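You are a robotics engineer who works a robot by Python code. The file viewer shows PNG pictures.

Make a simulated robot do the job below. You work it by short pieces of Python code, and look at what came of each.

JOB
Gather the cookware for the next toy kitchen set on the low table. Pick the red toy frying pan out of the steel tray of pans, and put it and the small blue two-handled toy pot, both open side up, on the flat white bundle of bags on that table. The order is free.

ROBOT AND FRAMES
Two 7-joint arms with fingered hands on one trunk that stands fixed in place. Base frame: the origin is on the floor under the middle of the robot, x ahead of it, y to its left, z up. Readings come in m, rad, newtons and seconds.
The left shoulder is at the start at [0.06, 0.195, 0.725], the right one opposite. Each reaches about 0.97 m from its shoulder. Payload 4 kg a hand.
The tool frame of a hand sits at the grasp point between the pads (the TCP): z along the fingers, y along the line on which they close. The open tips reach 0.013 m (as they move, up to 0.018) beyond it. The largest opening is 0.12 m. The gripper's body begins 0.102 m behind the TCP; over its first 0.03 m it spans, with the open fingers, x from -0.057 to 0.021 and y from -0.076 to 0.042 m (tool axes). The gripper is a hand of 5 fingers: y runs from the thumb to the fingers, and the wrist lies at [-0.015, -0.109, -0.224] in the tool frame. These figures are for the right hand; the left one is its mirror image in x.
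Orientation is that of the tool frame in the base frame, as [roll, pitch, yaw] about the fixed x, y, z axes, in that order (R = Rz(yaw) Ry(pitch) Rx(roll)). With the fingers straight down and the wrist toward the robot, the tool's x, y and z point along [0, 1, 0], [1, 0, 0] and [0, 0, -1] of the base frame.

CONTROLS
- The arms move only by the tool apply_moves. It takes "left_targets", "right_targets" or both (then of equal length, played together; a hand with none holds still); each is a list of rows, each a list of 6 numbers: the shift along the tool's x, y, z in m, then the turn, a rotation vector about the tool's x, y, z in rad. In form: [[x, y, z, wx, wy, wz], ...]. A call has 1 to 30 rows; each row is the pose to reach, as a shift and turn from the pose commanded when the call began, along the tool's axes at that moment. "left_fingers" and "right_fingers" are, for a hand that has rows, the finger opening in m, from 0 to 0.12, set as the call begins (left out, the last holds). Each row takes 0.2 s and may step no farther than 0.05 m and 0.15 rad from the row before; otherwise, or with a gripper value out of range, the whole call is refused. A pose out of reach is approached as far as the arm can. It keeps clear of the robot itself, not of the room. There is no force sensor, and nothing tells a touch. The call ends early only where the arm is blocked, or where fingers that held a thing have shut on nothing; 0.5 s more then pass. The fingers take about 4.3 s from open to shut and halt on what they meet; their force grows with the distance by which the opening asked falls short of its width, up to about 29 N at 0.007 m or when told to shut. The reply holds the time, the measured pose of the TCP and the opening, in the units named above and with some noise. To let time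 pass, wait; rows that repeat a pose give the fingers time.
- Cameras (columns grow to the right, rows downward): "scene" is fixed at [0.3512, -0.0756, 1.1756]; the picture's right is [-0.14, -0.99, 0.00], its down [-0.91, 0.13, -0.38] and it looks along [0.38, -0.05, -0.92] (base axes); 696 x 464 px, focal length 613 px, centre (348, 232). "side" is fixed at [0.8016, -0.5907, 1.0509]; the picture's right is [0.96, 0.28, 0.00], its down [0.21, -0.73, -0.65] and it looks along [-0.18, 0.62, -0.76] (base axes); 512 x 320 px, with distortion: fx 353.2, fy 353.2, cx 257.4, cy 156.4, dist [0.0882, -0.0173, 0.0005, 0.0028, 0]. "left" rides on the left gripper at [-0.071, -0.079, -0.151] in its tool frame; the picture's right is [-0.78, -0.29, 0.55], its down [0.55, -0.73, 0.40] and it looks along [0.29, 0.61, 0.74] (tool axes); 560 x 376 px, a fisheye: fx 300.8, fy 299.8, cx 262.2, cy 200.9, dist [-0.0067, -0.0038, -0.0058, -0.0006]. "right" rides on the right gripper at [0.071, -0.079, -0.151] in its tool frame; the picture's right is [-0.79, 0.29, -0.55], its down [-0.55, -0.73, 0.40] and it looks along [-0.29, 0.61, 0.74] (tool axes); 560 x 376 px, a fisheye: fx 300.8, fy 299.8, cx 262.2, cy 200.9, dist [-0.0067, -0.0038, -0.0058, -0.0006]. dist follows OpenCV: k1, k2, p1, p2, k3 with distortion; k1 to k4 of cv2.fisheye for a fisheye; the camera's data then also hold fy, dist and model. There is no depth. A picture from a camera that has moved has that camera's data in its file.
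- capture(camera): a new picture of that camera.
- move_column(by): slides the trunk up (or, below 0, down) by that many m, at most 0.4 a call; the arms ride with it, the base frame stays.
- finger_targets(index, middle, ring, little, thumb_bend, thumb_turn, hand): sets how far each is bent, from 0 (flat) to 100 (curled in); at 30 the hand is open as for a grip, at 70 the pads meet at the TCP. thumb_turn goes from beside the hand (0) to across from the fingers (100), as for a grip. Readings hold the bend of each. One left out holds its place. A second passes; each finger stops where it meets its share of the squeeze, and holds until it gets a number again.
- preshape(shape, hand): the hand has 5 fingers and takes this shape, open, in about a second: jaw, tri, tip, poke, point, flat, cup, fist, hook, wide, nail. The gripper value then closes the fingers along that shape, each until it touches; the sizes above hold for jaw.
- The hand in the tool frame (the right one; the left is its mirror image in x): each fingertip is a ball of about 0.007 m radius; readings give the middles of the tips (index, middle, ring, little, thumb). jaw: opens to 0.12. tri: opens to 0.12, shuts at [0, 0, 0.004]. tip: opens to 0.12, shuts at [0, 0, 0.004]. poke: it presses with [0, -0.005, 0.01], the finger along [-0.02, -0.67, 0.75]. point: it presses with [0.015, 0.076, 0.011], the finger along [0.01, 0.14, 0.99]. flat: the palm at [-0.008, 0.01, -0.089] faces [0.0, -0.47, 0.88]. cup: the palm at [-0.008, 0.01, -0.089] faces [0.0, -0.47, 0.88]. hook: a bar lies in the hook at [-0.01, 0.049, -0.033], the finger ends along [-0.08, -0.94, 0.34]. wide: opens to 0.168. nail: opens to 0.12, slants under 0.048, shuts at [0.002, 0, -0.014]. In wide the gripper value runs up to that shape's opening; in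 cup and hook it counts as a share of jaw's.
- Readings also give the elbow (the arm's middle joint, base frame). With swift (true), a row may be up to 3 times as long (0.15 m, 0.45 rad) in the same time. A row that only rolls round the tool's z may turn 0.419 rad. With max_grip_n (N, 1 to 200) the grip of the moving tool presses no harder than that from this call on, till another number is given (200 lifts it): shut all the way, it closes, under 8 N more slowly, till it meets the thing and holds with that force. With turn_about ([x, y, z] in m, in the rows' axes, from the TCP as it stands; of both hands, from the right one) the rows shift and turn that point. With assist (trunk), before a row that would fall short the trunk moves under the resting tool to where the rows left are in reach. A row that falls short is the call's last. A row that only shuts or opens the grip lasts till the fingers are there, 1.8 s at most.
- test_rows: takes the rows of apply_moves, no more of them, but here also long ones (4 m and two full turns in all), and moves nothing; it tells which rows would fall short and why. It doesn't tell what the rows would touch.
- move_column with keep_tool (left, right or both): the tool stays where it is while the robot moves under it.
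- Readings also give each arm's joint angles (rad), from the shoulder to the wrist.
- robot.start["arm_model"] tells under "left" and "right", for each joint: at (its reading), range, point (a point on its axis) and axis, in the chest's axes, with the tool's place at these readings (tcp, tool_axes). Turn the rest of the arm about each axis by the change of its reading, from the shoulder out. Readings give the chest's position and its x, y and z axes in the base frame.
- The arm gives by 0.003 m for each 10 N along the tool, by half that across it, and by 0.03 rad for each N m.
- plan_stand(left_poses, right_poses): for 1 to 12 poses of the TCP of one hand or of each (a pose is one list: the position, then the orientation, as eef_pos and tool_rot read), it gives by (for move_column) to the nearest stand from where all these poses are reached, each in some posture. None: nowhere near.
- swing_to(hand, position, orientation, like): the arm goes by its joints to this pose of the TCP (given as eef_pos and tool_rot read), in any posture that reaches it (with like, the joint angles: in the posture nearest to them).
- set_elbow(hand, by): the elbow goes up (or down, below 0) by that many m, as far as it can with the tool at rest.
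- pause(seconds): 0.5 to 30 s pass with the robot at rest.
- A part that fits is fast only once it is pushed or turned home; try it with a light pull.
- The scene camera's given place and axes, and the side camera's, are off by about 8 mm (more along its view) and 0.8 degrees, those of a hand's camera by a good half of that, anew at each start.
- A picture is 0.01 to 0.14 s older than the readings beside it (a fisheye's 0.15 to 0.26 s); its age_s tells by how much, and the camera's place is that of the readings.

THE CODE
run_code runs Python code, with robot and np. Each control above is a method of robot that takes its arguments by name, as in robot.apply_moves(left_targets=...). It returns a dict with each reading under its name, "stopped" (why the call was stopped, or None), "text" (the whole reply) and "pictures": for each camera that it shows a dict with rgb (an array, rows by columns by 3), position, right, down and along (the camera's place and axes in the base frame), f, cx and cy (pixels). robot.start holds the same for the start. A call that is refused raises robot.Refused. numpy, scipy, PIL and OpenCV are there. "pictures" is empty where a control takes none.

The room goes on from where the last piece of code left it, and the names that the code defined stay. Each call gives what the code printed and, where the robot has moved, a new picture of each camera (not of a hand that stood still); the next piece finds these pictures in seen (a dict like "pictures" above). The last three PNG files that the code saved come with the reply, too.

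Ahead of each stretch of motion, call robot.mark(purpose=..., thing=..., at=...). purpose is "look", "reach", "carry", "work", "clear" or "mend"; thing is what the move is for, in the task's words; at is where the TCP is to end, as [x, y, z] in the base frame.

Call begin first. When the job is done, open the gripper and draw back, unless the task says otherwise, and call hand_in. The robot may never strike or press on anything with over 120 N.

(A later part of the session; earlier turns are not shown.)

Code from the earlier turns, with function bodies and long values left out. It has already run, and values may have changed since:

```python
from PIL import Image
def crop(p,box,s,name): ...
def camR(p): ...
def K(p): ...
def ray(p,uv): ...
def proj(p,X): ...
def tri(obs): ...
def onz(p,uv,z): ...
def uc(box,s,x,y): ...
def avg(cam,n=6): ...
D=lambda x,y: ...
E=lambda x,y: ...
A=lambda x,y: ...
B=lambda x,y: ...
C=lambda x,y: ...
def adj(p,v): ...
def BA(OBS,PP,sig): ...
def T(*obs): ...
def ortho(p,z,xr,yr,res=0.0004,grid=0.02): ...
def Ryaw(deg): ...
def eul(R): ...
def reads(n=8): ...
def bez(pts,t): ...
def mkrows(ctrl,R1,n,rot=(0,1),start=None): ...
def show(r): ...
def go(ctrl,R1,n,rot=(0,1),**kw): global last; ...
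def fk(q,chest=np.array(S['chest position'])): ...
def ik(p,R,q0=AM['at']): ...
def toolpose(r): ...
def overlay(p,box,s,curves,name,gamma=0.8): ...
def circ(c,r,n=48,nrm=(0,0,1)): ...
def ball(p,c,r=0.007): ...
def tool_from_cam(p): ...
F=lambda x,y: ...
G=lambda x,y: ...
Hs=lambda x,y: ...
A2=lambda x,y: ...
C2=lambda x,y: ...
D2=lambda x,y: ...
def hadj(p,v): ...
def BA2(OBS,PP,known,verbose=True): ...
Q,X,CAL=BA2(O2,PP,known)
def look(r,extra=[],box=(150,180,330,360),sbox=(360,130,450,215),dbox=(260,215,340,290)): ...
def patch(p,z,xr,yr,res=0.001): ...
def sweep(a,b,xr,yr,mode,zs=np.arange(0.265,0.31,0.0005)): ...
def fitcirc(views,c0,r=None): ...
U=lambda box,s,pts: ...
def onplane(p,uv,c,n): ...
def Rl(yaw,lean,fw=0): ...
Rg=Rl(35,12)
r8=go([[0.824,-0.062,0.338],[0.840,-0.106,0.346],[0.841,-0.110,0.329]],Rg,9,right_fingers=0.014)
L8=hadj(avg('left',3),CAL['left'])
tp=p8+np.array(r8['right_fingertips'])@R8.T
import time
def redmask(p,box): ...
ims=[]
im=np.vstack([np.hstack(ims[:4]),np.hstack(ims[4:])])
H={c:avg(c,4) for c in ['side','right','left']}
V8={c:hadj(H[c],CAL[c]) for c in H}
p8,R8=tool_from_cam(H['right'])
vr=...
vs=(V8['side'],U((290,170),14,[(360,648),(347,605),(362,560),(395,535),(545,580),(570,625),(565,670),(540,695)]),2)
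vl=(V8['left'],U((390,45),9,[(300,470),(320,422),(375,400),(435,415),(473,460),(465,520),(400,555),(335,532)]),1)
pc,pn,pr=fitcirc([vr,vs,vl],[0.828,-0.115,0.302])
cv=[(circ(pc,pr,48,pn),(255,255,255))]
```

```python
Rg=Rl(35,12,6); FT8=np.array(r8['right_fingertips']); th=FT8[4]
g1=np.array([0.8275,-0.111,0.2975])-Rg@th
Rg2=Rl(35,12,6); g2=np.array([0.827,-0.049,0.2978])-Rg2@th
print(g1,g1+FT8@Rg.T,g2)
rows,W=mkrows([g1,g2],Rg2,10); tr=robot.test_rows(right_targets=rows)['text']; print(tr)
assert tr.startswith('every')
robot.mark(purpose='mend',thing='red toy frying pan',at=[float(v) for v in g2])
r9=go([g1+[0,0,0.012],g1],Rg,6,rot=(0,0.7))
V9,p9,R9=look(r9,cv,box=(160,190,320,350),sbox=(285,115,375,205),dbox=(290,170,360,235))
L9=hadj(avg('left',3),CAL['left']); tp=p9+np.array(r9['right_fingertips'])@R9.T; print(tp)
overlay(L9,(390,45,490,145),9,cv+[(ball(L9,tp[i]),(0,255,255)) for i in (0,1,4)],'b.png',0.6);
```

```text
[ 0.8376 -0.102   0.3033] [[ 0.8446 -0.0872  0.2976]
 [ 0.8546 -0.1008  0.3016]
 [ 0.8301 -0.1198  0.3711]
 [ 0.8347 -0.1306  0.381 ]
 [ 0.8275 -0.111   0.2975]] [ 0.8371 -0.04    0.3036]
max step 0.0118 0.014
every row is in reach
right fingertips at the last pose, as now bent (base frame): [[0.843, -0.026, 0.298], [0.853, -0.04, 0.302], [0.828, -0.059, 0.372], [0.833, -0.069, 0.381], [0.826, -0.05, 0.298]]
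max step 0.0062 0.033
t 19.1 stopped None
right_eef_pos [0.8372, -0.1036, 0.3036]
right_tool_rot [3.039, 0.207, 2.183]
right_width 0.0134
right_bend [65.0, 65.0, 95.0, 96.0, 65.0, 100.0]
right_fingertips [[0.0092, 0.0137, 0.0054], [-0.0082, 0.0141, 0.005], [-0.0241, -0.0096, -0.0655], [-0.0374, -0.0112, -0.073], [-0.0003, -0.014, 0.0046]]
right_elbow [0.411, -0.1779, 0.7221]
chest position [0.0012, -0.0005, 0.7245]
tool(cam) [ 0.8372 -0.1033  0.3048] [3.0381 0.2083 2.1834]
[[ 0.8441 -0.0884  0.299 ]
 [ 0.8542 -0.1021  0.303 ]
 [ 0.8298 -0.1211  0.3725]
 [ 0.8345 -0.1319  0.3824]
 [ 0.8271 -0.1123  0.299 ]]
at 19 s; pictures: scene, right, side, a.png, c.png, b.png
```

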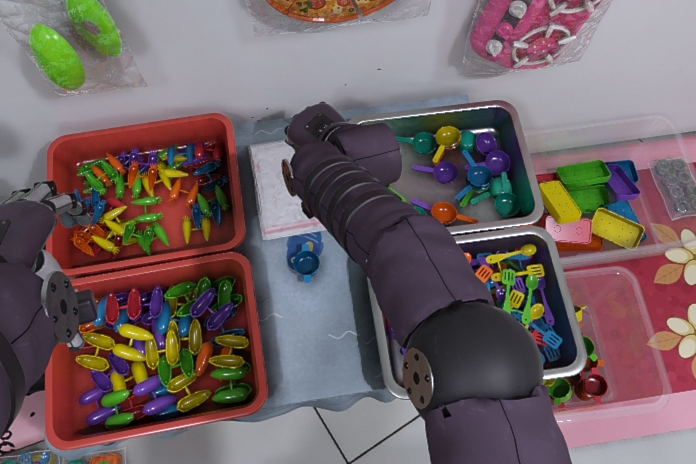

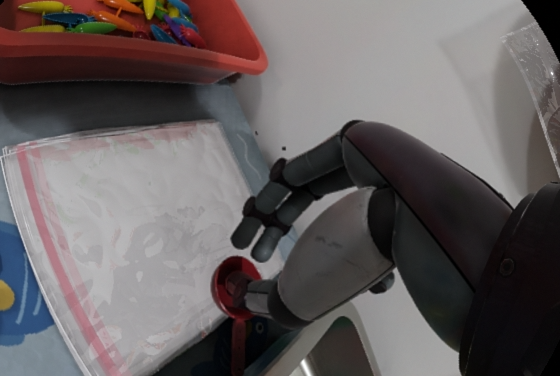

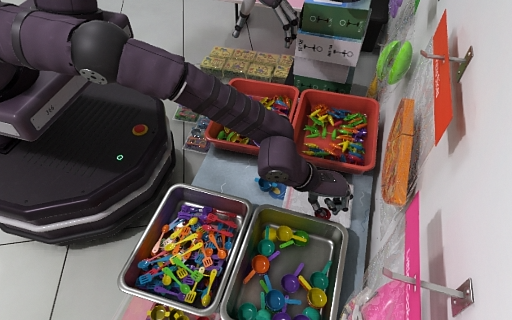

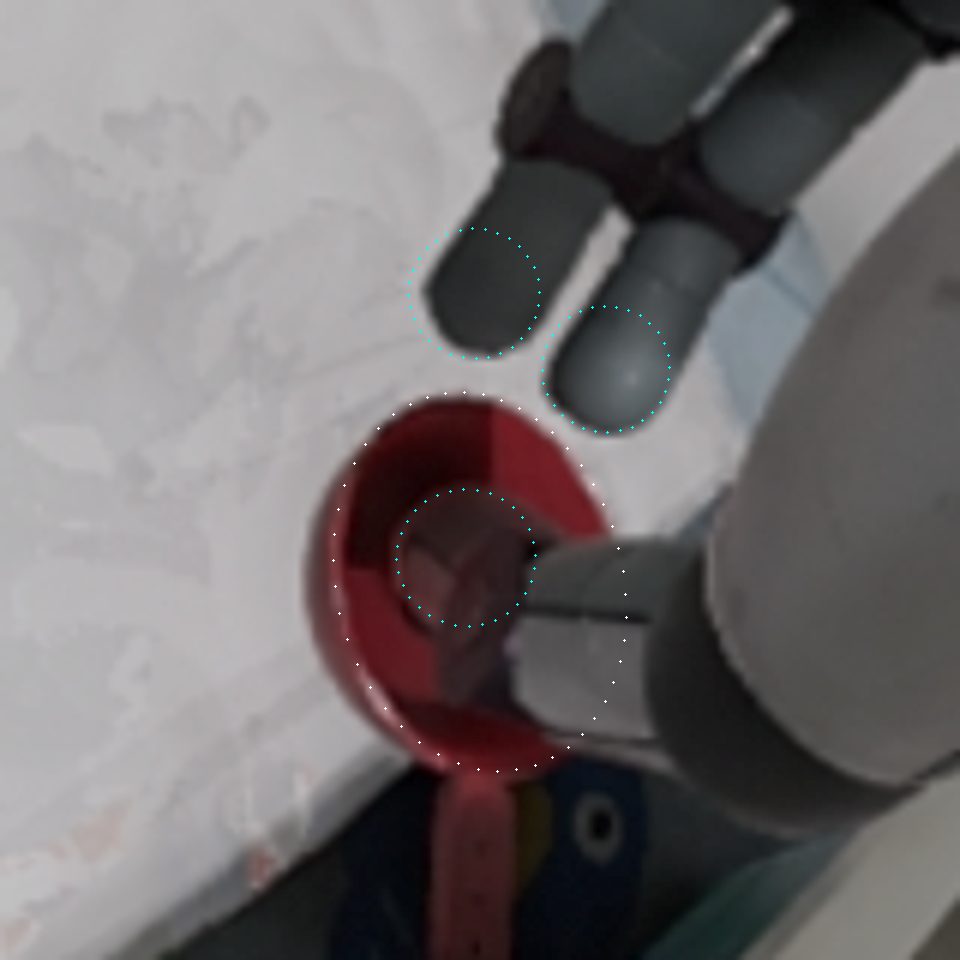

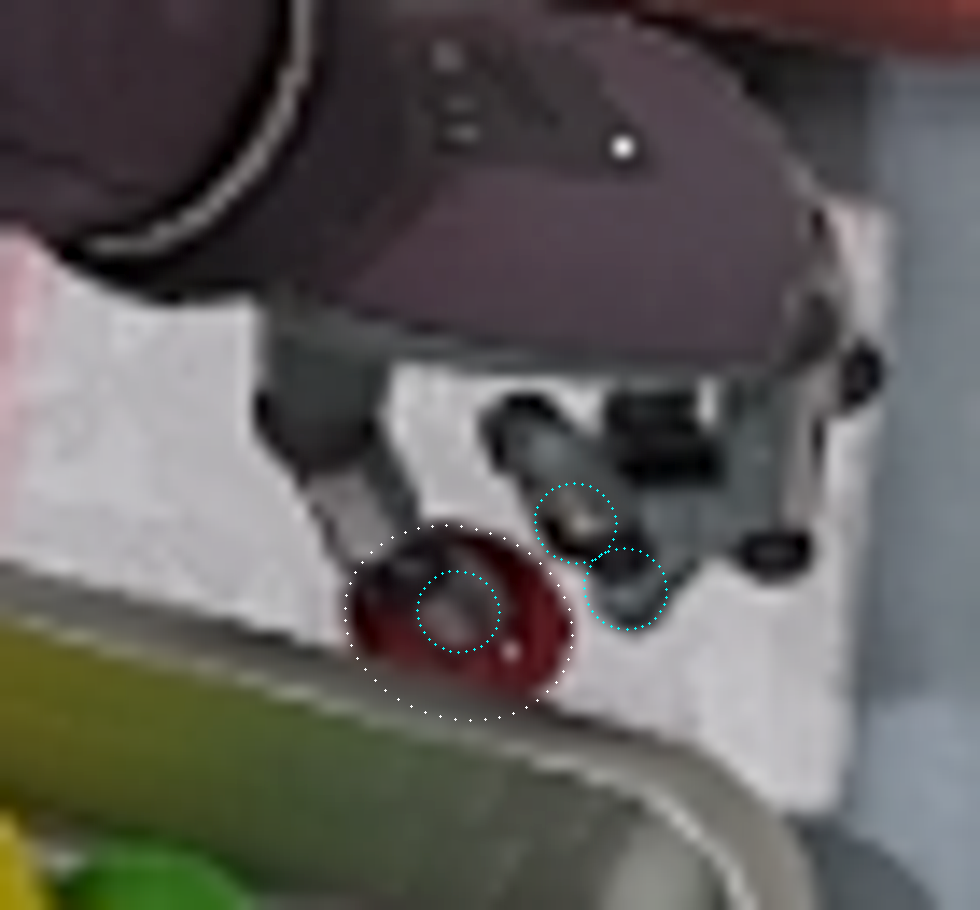

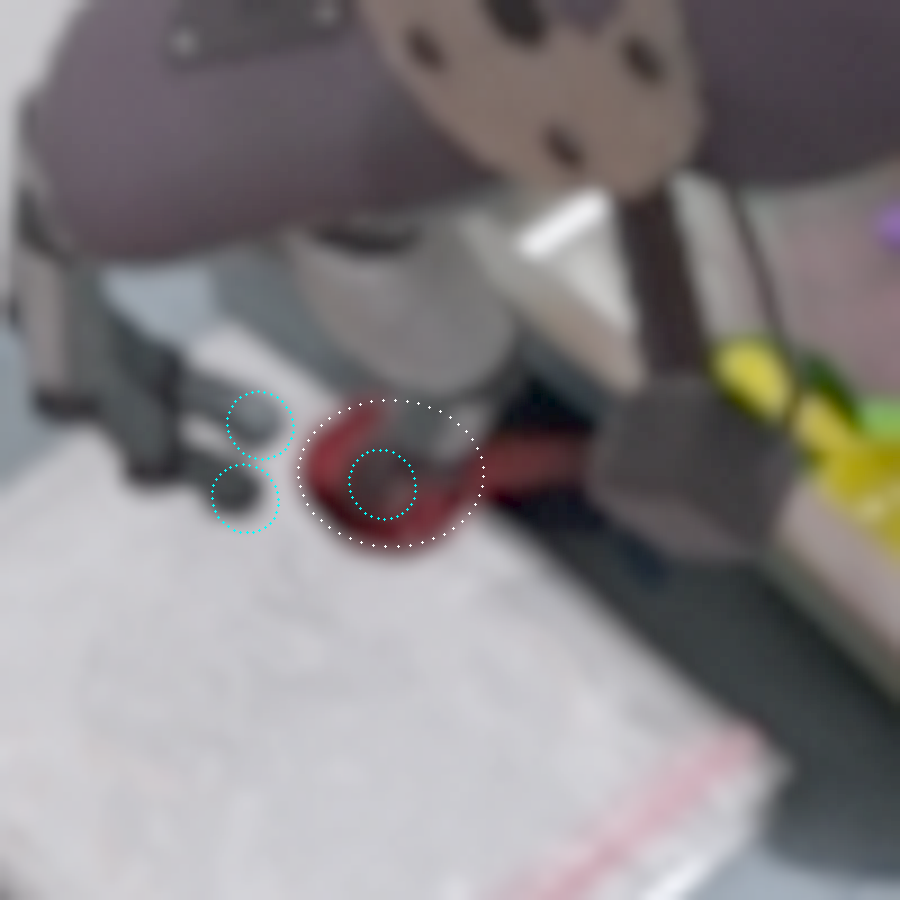

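```python
g2=np.array([0.8375,-0.039,0.3025])
r10=go([[0.8376,-0.09,0.302],g2],Rg,11)
cv2=[(circ([0.8275,-0.06,0.3005],0.0196),(255,255,255))]
V10,p10,R10=look(r10,cv2,box=(160,200,336,376),sbox=(255,115,375,235),dbox=(280,160,360,235))
L9=hadj(avg('left',3),CAL['left']); tp=p10+np.array(r10['right_fingertips'])@R10.T; print(tp)
overlay(L9,(360,55,490,185),7,cv2+[(ball(L9,tp[i]),(0,255,255)) for i in (0,1,4)],'b.png',0.6);
```

```text
max step 0.0091 0.0
t 22.1 stopped None
right_eef_pos [0.8362, -0.041, 0.3026]
right_tool_rot [3.042, 0.208, 2.185]
right_width 0.0147
right_bend [65.0, 65.0, 95.0, 96.0, 65.0, 100.0]
right_fingertips [[0.0092, 0.0137, 0.0054], [-0.0082, 0.0141, 0.005], [-0.0241, -0.0096, -0.0655], [-0.0374, -0.0112, -0.073], [0.0013, -0.0157, 0.0038]]
right_elbow [0.4078, -0.1297, 0.7088]
chest position [0.001, -0.0004, 0.7245]
tool(cam) [ 0.8374 -0.0383  0.304 ] [3.0396 0.2092 2.1842]
Traceback (most recent call last):
  File "code24", line 5, in <module>
    V10,p10,R10=look(r10,cv2,box=(160,200,336,376),sbox=(255,115,375,235),dbox=(280,160,360,235))
                ~~~~^^^^^^^^^^^^^^^^^^^^^^^^^^^^^^^^^^^^^^^^^^^^^^^^^^^^^^^^^^^^^^^^^^^^^^^^^^^^^
  File "code12", line 9, in look
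    overlay(V[c],b,int(1000/max(b[2]-b[0],b[3]-b[1])),(extra(p,R) if callable(extra) else extra)+[(ball(V[c],tp[i]),(0,255,255)) for i in (0,1,4)],n)
    ~~~~~~~^^^^^^^^^^^^^^^^^^^^^^^^^^^^^^^^^^^^^^^^^^^^^^^^^^^^^^^^^^^^^^^^^^^^^^^^^^^^^^^^^^^^^^^^^^^^^^^^^^^^^^^^^^^^^^^^^^^^^^^^^^^^^^^^^^^^^^^^^^
  File "code9", line 10, in overlay
    for u in uv: cv2.circle(im,(int(round(u[0])),int(round(u[1]))),1 if len(uv)>5 else 3,col,-1)
                 ^^^^^^^^^^
AttributeError: 'list' object has no attribute 'circle'
at 22 s; pictures: scene, right, side
```

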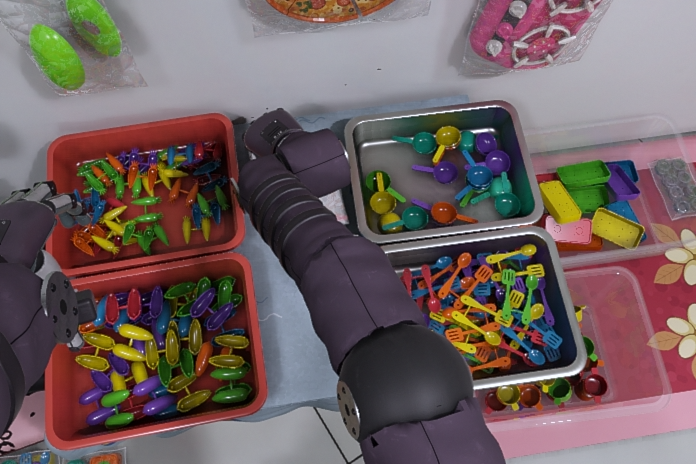

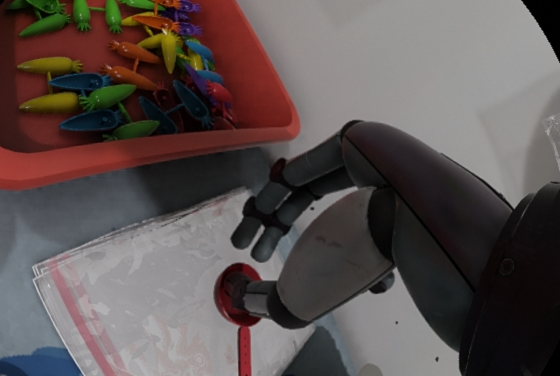

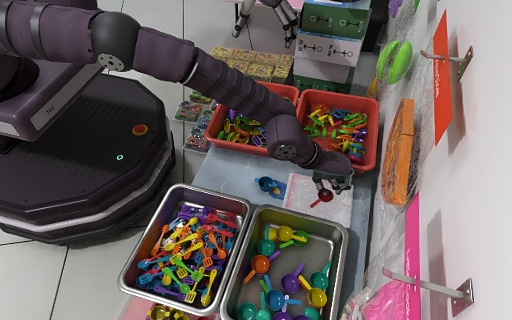

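```python
cvs=cv2
import cv2
V10,p10,R10=look(r10,cvs,box=(160,200,336,376),sbox=(255,115,375,235),dbox=(245,160,360,235))
potc=(X['h1']+X['h2'])/2; print(potc)
cp=[(circ(potc,0.019),(255,255,255)),(circ([potc[0],potc[1],0.280],0.017),(255,255,0))]
ims=[]
for c in ['scene','side','right','left']:
    u=proj(Q[c],potc)[0].astype(int); ims.append(overlay(Q[c],(u[0]-25,u[1]-25,u[0]+25,u[1]+25),11,cp,None,0.55))
Image.fromarray(np.vstack([np.hstack(ims[:2]),np.hstack(ims[2:])])).save('b.png')
```

```text
tool(cam) [ 0.8374 -0.0383  0.304 ] [3.0396 0.2092 2.1842]
[ 0.6677 -0.0608  0.3009]
at 22 s; pictures: a.png, c.png, b.png
```

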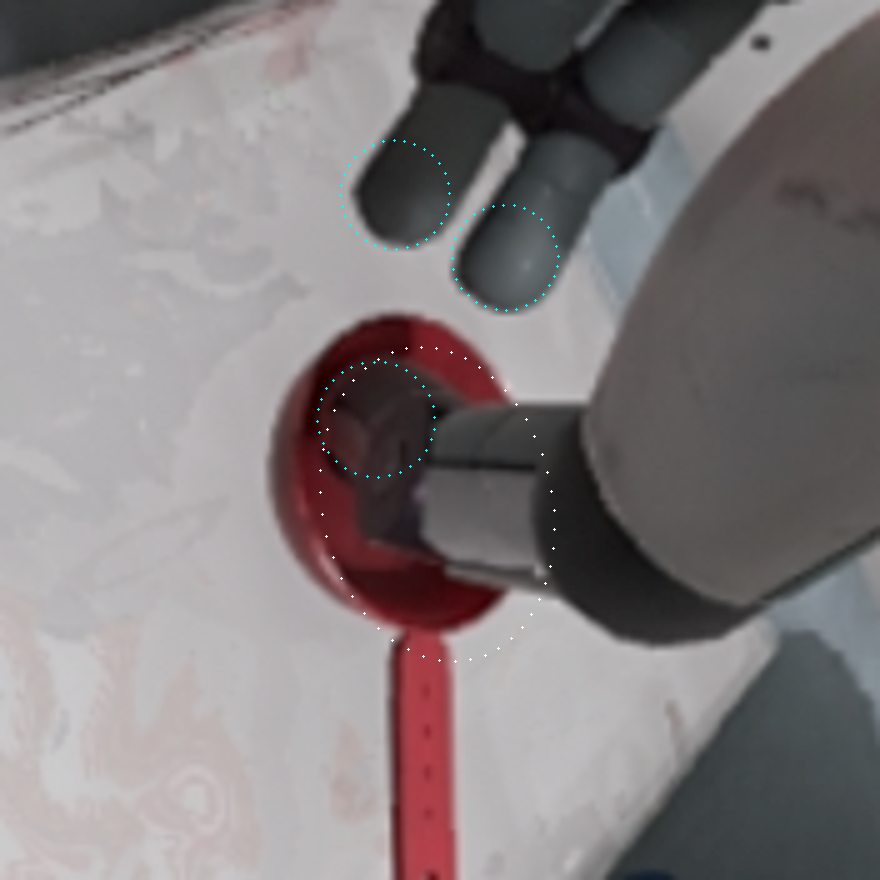

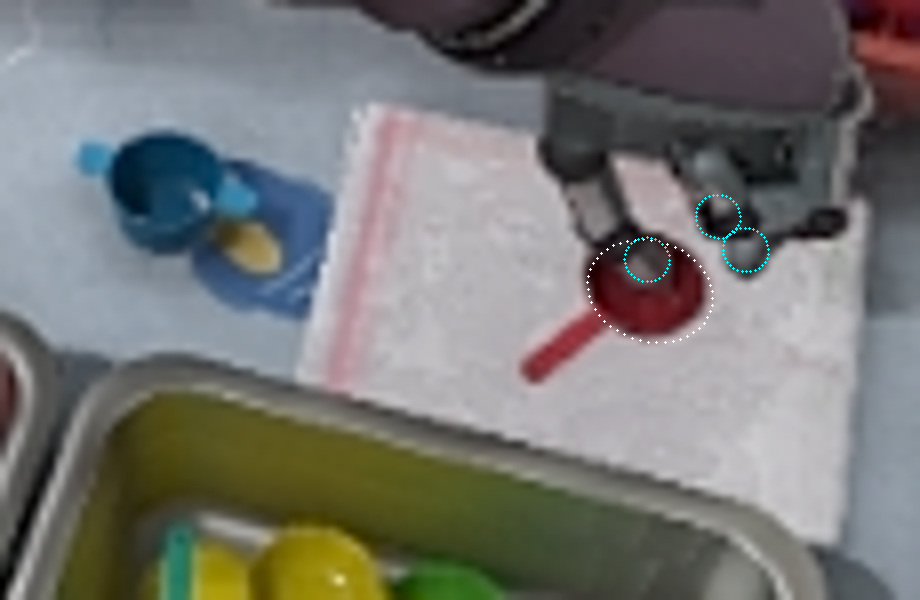

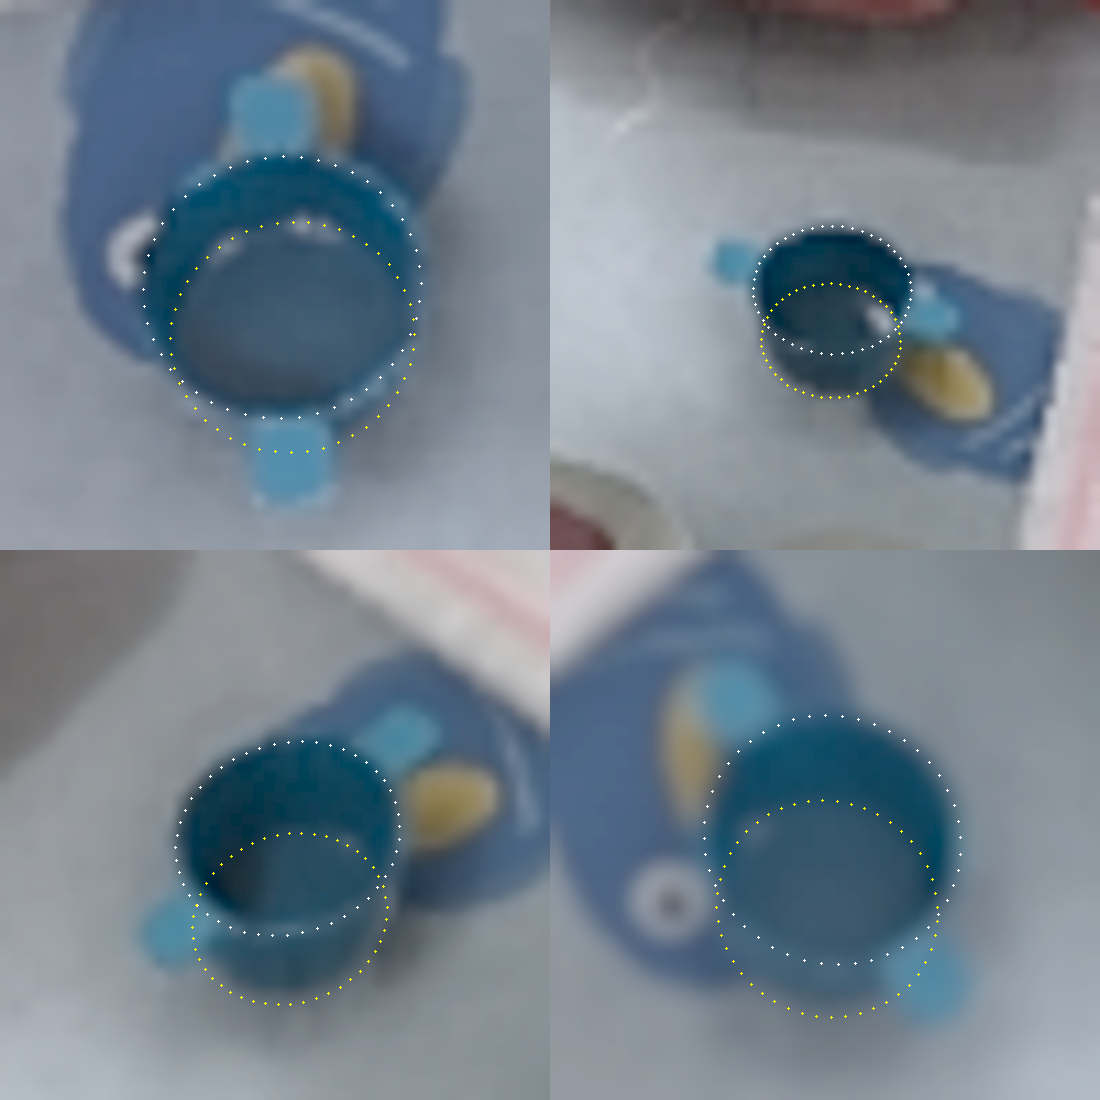

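```python
Rp=Ryaw(80)
ctrl=[[0.8375,-0.042,0.352],[0.835,-0.042,0.372],[0.668,-0.0605,0.385],[0.6677,-0.0605,0.322]]
rows,W=mkrows(ctrl,Rp,14,rot=(0.14,0.92)); tr=robot.test_rows(right_targets=rows)['text']; print(W,tr)
assert tr.startswith('every')
robot.mark(purpose='reach',thing='small blue two-handled toy pot',at=[0.668,-0.061,0.298])
r11=go(ctrl,Rp,14,rot=(0.14,0.92),right_fingers=0.052)
potc=np.array([0.6677,-0.0608,0.302])
def ex(p,R):
    tp=p+np.array(last['right_fingertips'])@R.T
    return [(circ(potc,0.019),(255,255,255))]+[(circ([tp[i][0],tp[i][1],0.302],0.007),(255,255,0)) for i in (0,1,4)]
V11,p11,R11=look(r11,ex,box=(150,190,330,370),sbox=(240,130,400,300),dbox=(240,145,360,235))
```

```text
max step 0.0283 0.101
[[ 0.8375 -0.0393  0.3081]
 [ 0.8371 -0.0399  0.3168]
 [ 0.8355 -0.0406  0.3273]
 [ 0.831  -0.0415  0.3383]
 [ 0.8216 -0.043   0.3485]
 [ 0.8058 -0.045   0.357 ]
 [ 0.7836 -0.0476  0.3628]
 [ 0.7567 -0.0506  0.3652]
 [ 0.7287 -0.0538  0.3636]
 [ 0.7035 -0.0566  0.3581]
 [ 0.6845 -0.0587  0.3494]
 [ 0.6732 -0.0599  0.3389]
 [ 0.6685 -0.0604  0.3289]
 [ 0.6677 -0.0605  0.322 ]] every row is in reach
right fingertips at the last pose, as now bent (base frame): [[0.66, -0.046, 0.317], [0.677, -0.049, 0.317], [0.689, -0.076, 0.388], [0.702, -0.079, 0.395], [0.663, -0.076, 0.318]]
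max step 0.0283 0.101
t 25.4 stopped None
right_eef_pos [0.6668, -0.061, 0.323]
right_tool_rot [3.141, 0.001, 2.97]
right_width 0.0541
right_bend [53.0, 53.0, 95.0, 96.0, 51.0, 100.0]
right_fingertips [[0.0099, 0.0332, 0.0045], [-0.008, 0.0331, 0.0057], [-0.0241, -0.0096, -0.0655], [-0.0374, -0.0112, -0.073], [0.0002, -0.034, 0.0035]]
right_elbow [0.4002, -0.2941, 0.7697]
chest position [0.0011, -0.0007, 0.7245]
tool(cam) [ 0.6671 -0.0598  0.3225] [3.1376 0.0031 2.9702]
at 25 s; pictures: scene, right, side, a.png, b.png, c.png
```

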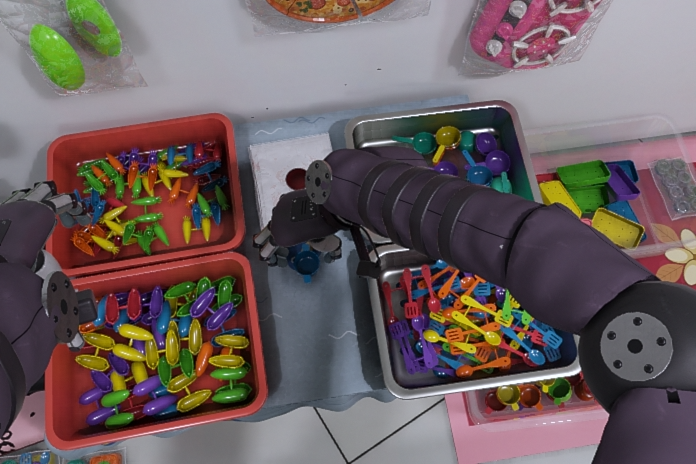

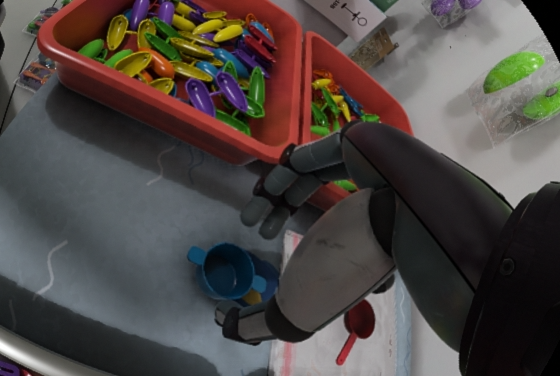

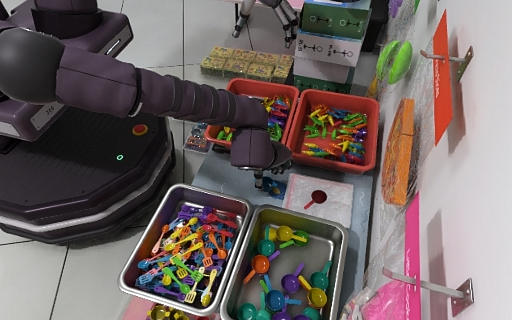

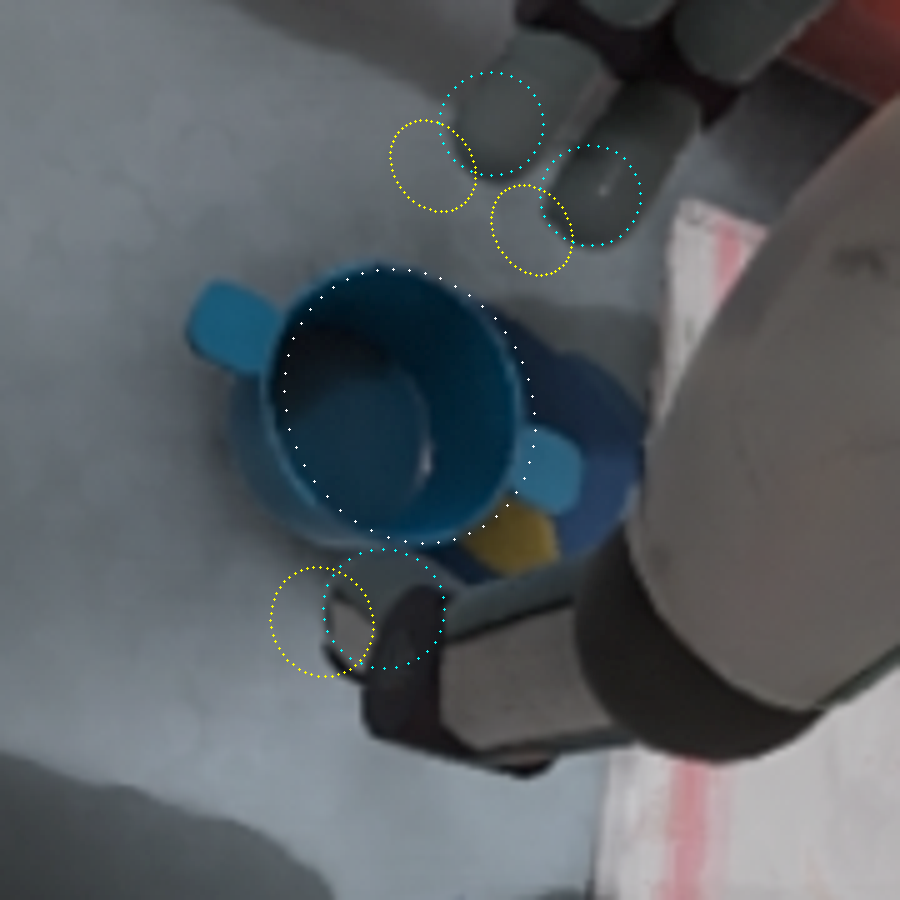

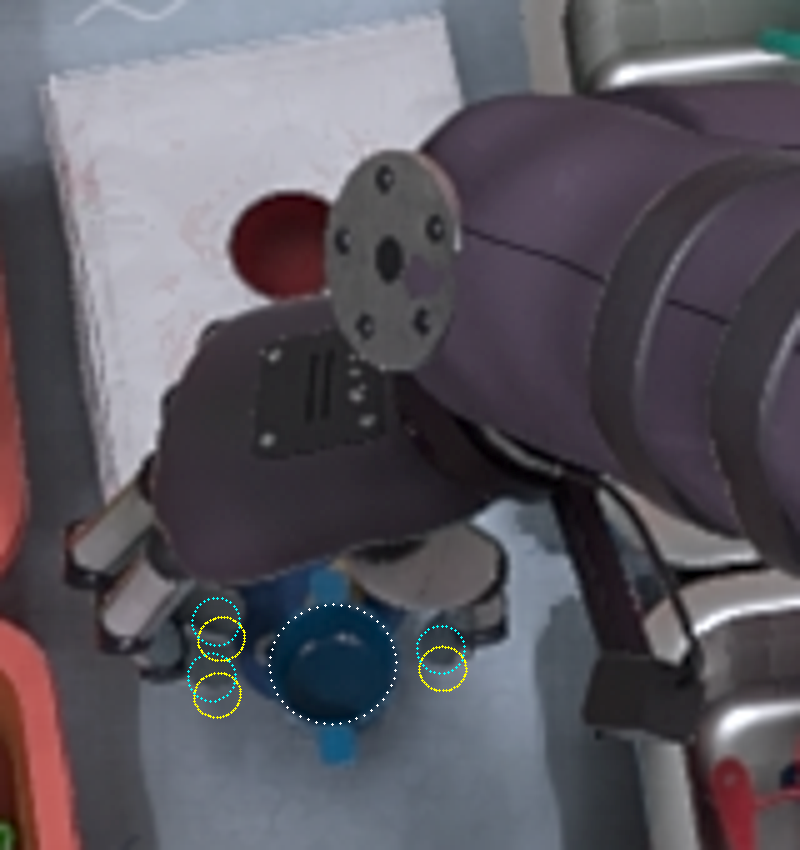

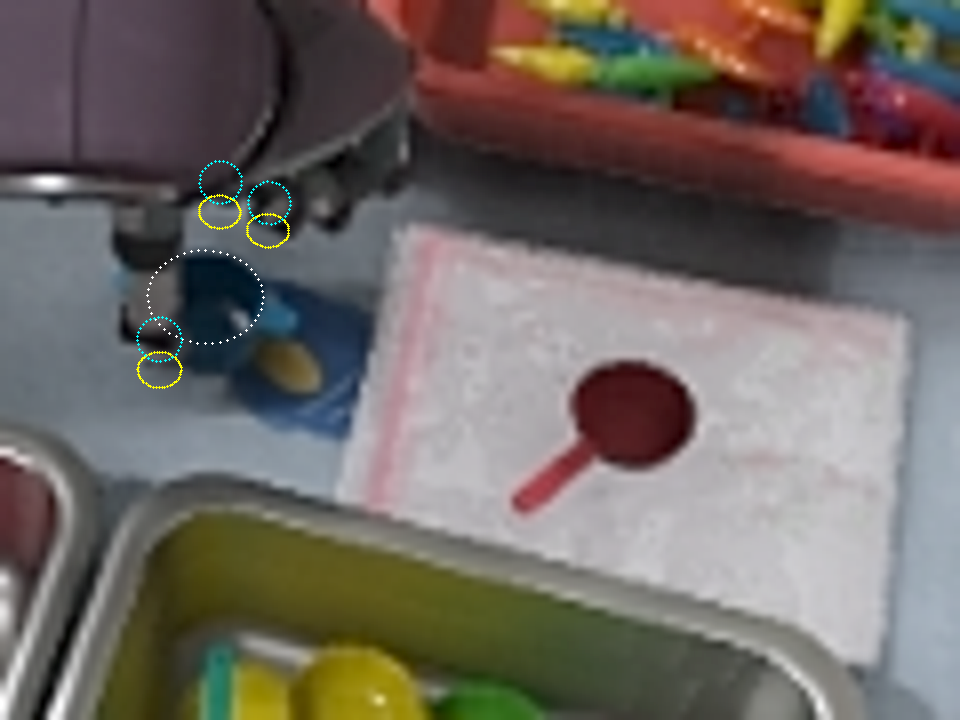

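```python
r12=go([[0.6666,-0.0607,0.312],[0.6666,-0.0607,0.297]],Rp,5)
r13=robot.apply_moves(right_targets=[[0,0,0,0,0,0]],right_fingers=0.0,max_grip_n=4); show(r13)
V13,p13,R13=look(r13,[(circ(potc,0.019),(255,255,255))],box=(160,190,330,360),sbox=(260,215,360,300),dbox=(235,150,315,220))
```

```text
max step 0.0068 0.0
t 26.9 stopped None
right_eef_pos [0.6631, -0.0619, 0.2977]
right_tool_rot [3.14, 0.0, 2.97]
right_width 0.0541
right_bend [53.0, 53.0, 95.0, 96.0, 51.0, 100.0]
right_fingertips [[0.0099, 0.0332, 0.0045], [-0.008, 0.0331, 0.0057], [-0.0241, -0.0096, -0.0655], [-0.0374, -0.0112, -0.073], [0.0002, -0.034, 0.0035]]
right_elbow [0.4, -0.289, 0.7473]
chest position [0.0011, -0.0007, 0.7245]
t 28.7 stopped None
right_eef_pos [0.6631, -0.0618, 0.2976]
right_tool_rot [3.14, 0.0, 2.97]
right_width 0.0318
right_bend [62.0, 61.0, 99.0, 100.0, 59.0, 100.0]
right_fingertips [[0.0084, 0.0202, 0.0042], [-0.0084, 0.0201, 0.0056], [-0.0244, -0.0096, -0.0723], [-0.038, -0.0088, -0.0802], [0.0001, -0.0267, 0.004]]
right_elbow [0.4, -0.289, 0.7473]
chest position [0.0011, -0.0007, 0.7245]
tool(cam) [ 0.6657 -0.061   0.2972] [ 3.1368 -0.0006  2.9679]
at 29 s; pictures: scene, right, side, a.png, b.png, c.png
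```

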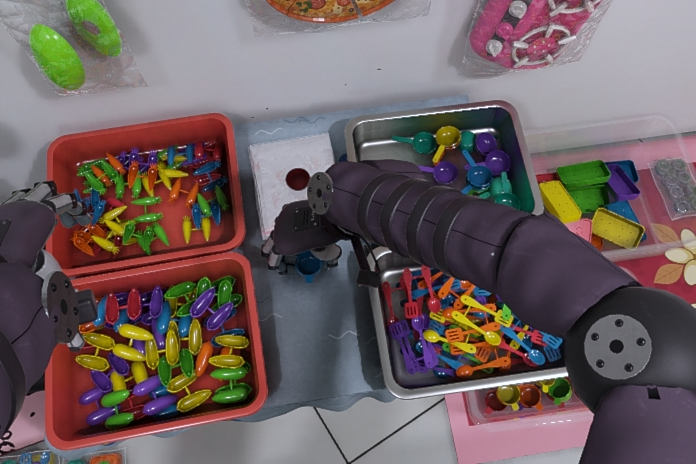

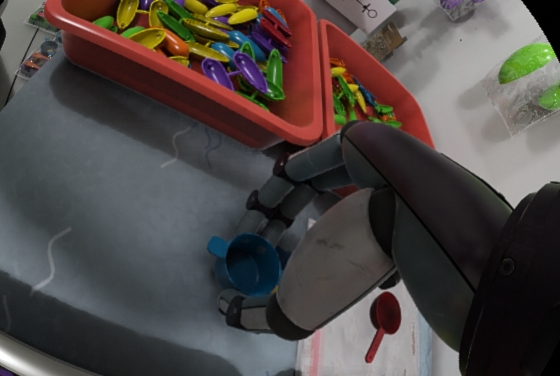

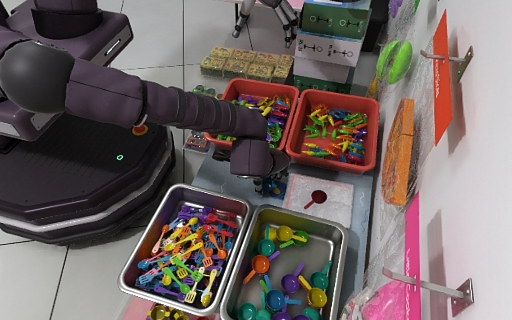

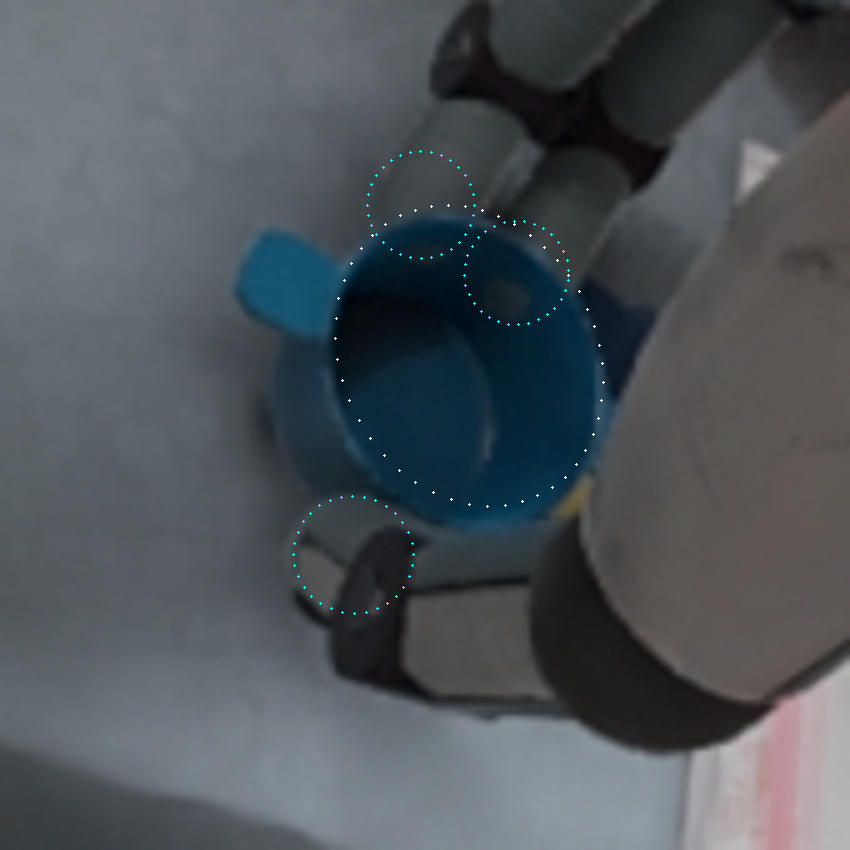

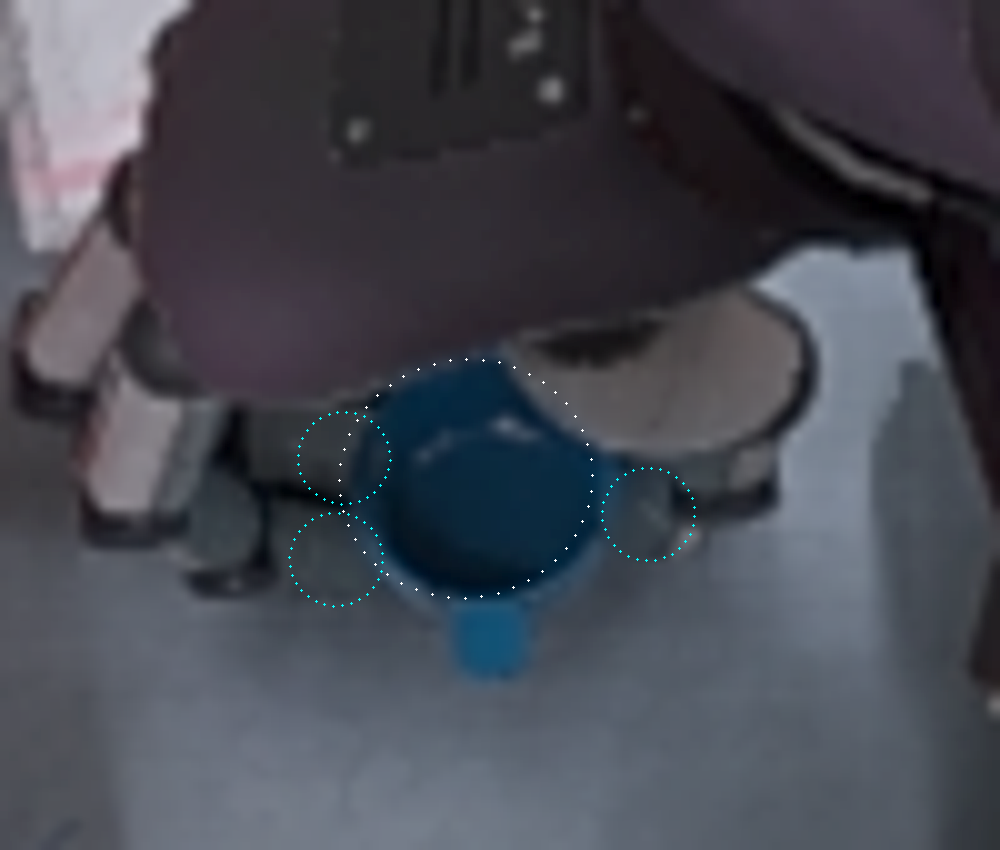

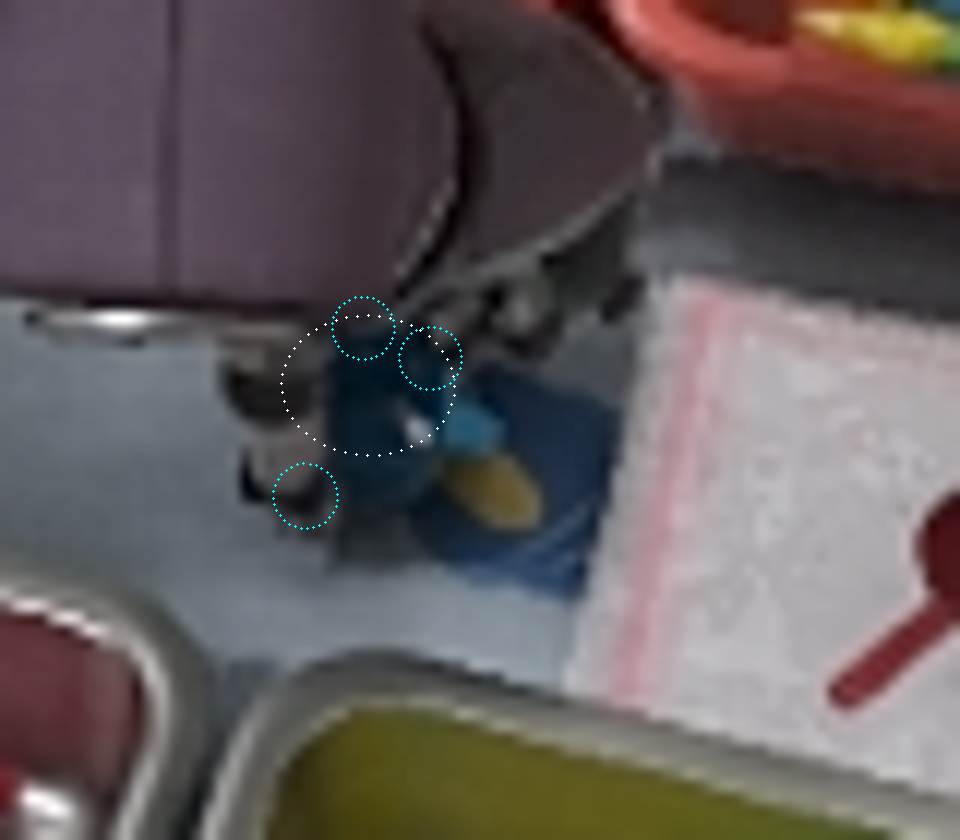

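```python
print('pan',tri([(V11['side'],uc((240,145),8,633,412)),(V13['scene'],(298,179.3)),(V13['right'],(388,312))]))
print('pan',onz(V11['side'],uc((240,145),8,633,412),0.3005),'tip',onz(V11['side'],uc((240,145),8,518,508),0.3005))
Image.fromarray(np.hstack([ortho(V13[c],0.295,(0.63,0.91),(-0.15,0.03),res=0.0004) for c in ['side','scene']])).save('a.png')
```

```text
pan (array([ 0.8102, -0.0646,  0.2985]), [array([-0.1,  0. ]), array([-0.5,  0.1]), array([0.2, 0.7])])
pan [ 0.8104 -0.0658  0.3005] tip [ 0.7822 -0.1112  0.3005]
at 29 s; pictures: a.png
```

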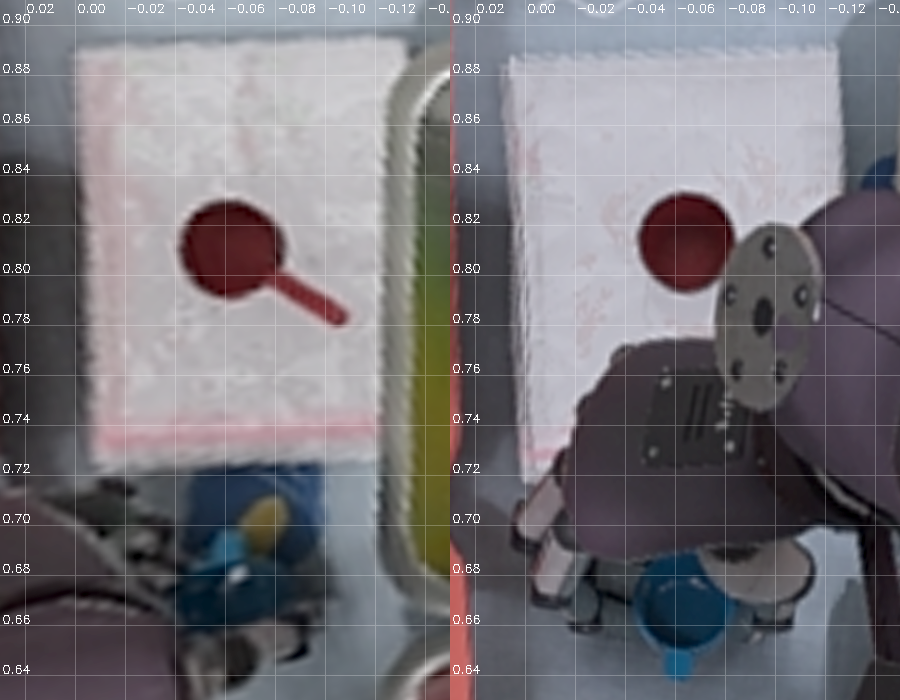

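```python
Rq=Ryaw(38); gq=np.array([0.761,-0.0415,0.3025])
ctrl=[[0.6666,-0.0607,0.335],gq+[0,0,0.033],gq]
rows,W=mkrows(ctrl,Rq,12,rot=(0.1,0.9)); tr=robot.test_rows(right_targets=rows)['text']; print(W,tr)
assert tr.startswith('every')
robot.mark(purpose='carry',thing='small blue two-handled toy pot',at=[float(v) for v in gq])
r14=go(ctrl,Rq,12,rot=(0.1,0.9))
V14,p14,R14=look(r14,lambda p,R:[(circ(p+R@np.array([0,-0.003,-0.0055]),0.019),(255,255,255))],box=(160,190,330,360),sbox=(240,140,360,260),dbox=(265,155,360,235))
```

```text
max step 0.0163 0.104
[[ 0.667  -0.0606  0.3009]
 [ 0.6691 -0.0602  0.307 ]
 [ 0.6746 -0.0591  0.3139]
 [ 0.6844 -0.0571  0.3201]
 [ 0.698  -0.0543  0.3245]
 [ 0.7138 -0.0511  0.3264]
 [ 0.7296 -0.0479  0.3255]
 [ 0.7432 -0.0451  0.3222]
 [ 0.753  -0.0431  0.317 ]
 [ 0.7585 -0.042   0.3112]
 [ 0.7606 -0.0416  0.3059]
 [ 0.761  -0.0415  0.3025]] every row is in reach
right fingertips at the last pose, as now bent (base frame): [[0.77, -0.023, 0.299], [0.781, -0.037, 0.298], [0.768, -0.067, 0.376], [0.776, -0.077, 0.383], [0.739, -0.059, 0.299]]
max step 0.0163 0.104
t 31.9 stopped None
right_eef_pos [0.7606, -0.041, 0.3029]
right_tool_rot [3.138, -0.002, 2.231]
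right_width 0.0307
right_bend [62.0, 62.0, 100.0, 100.0, 59.0, 100.0]
right_fingertips [[0.0094, 0.0188, 0.0047], [-0.0084, 0.0201, 0.0056], [-0.0239, -0.0081, -0.0742], [-0.038, -0.0096, -0.0809], [0.0005, -0.0283, 0.003]]
right_elbow [0.4122, -0.1807, 0.7621]
chest position [0.0011, -0.0005, 0.7245]
tool(cam) [ 0.7614 -0.039   0.3023] [ 3.1395 -0.0019  2.234 ]
at 32 s; pictures: scene, right, side, a.png, b.png, c.png
```

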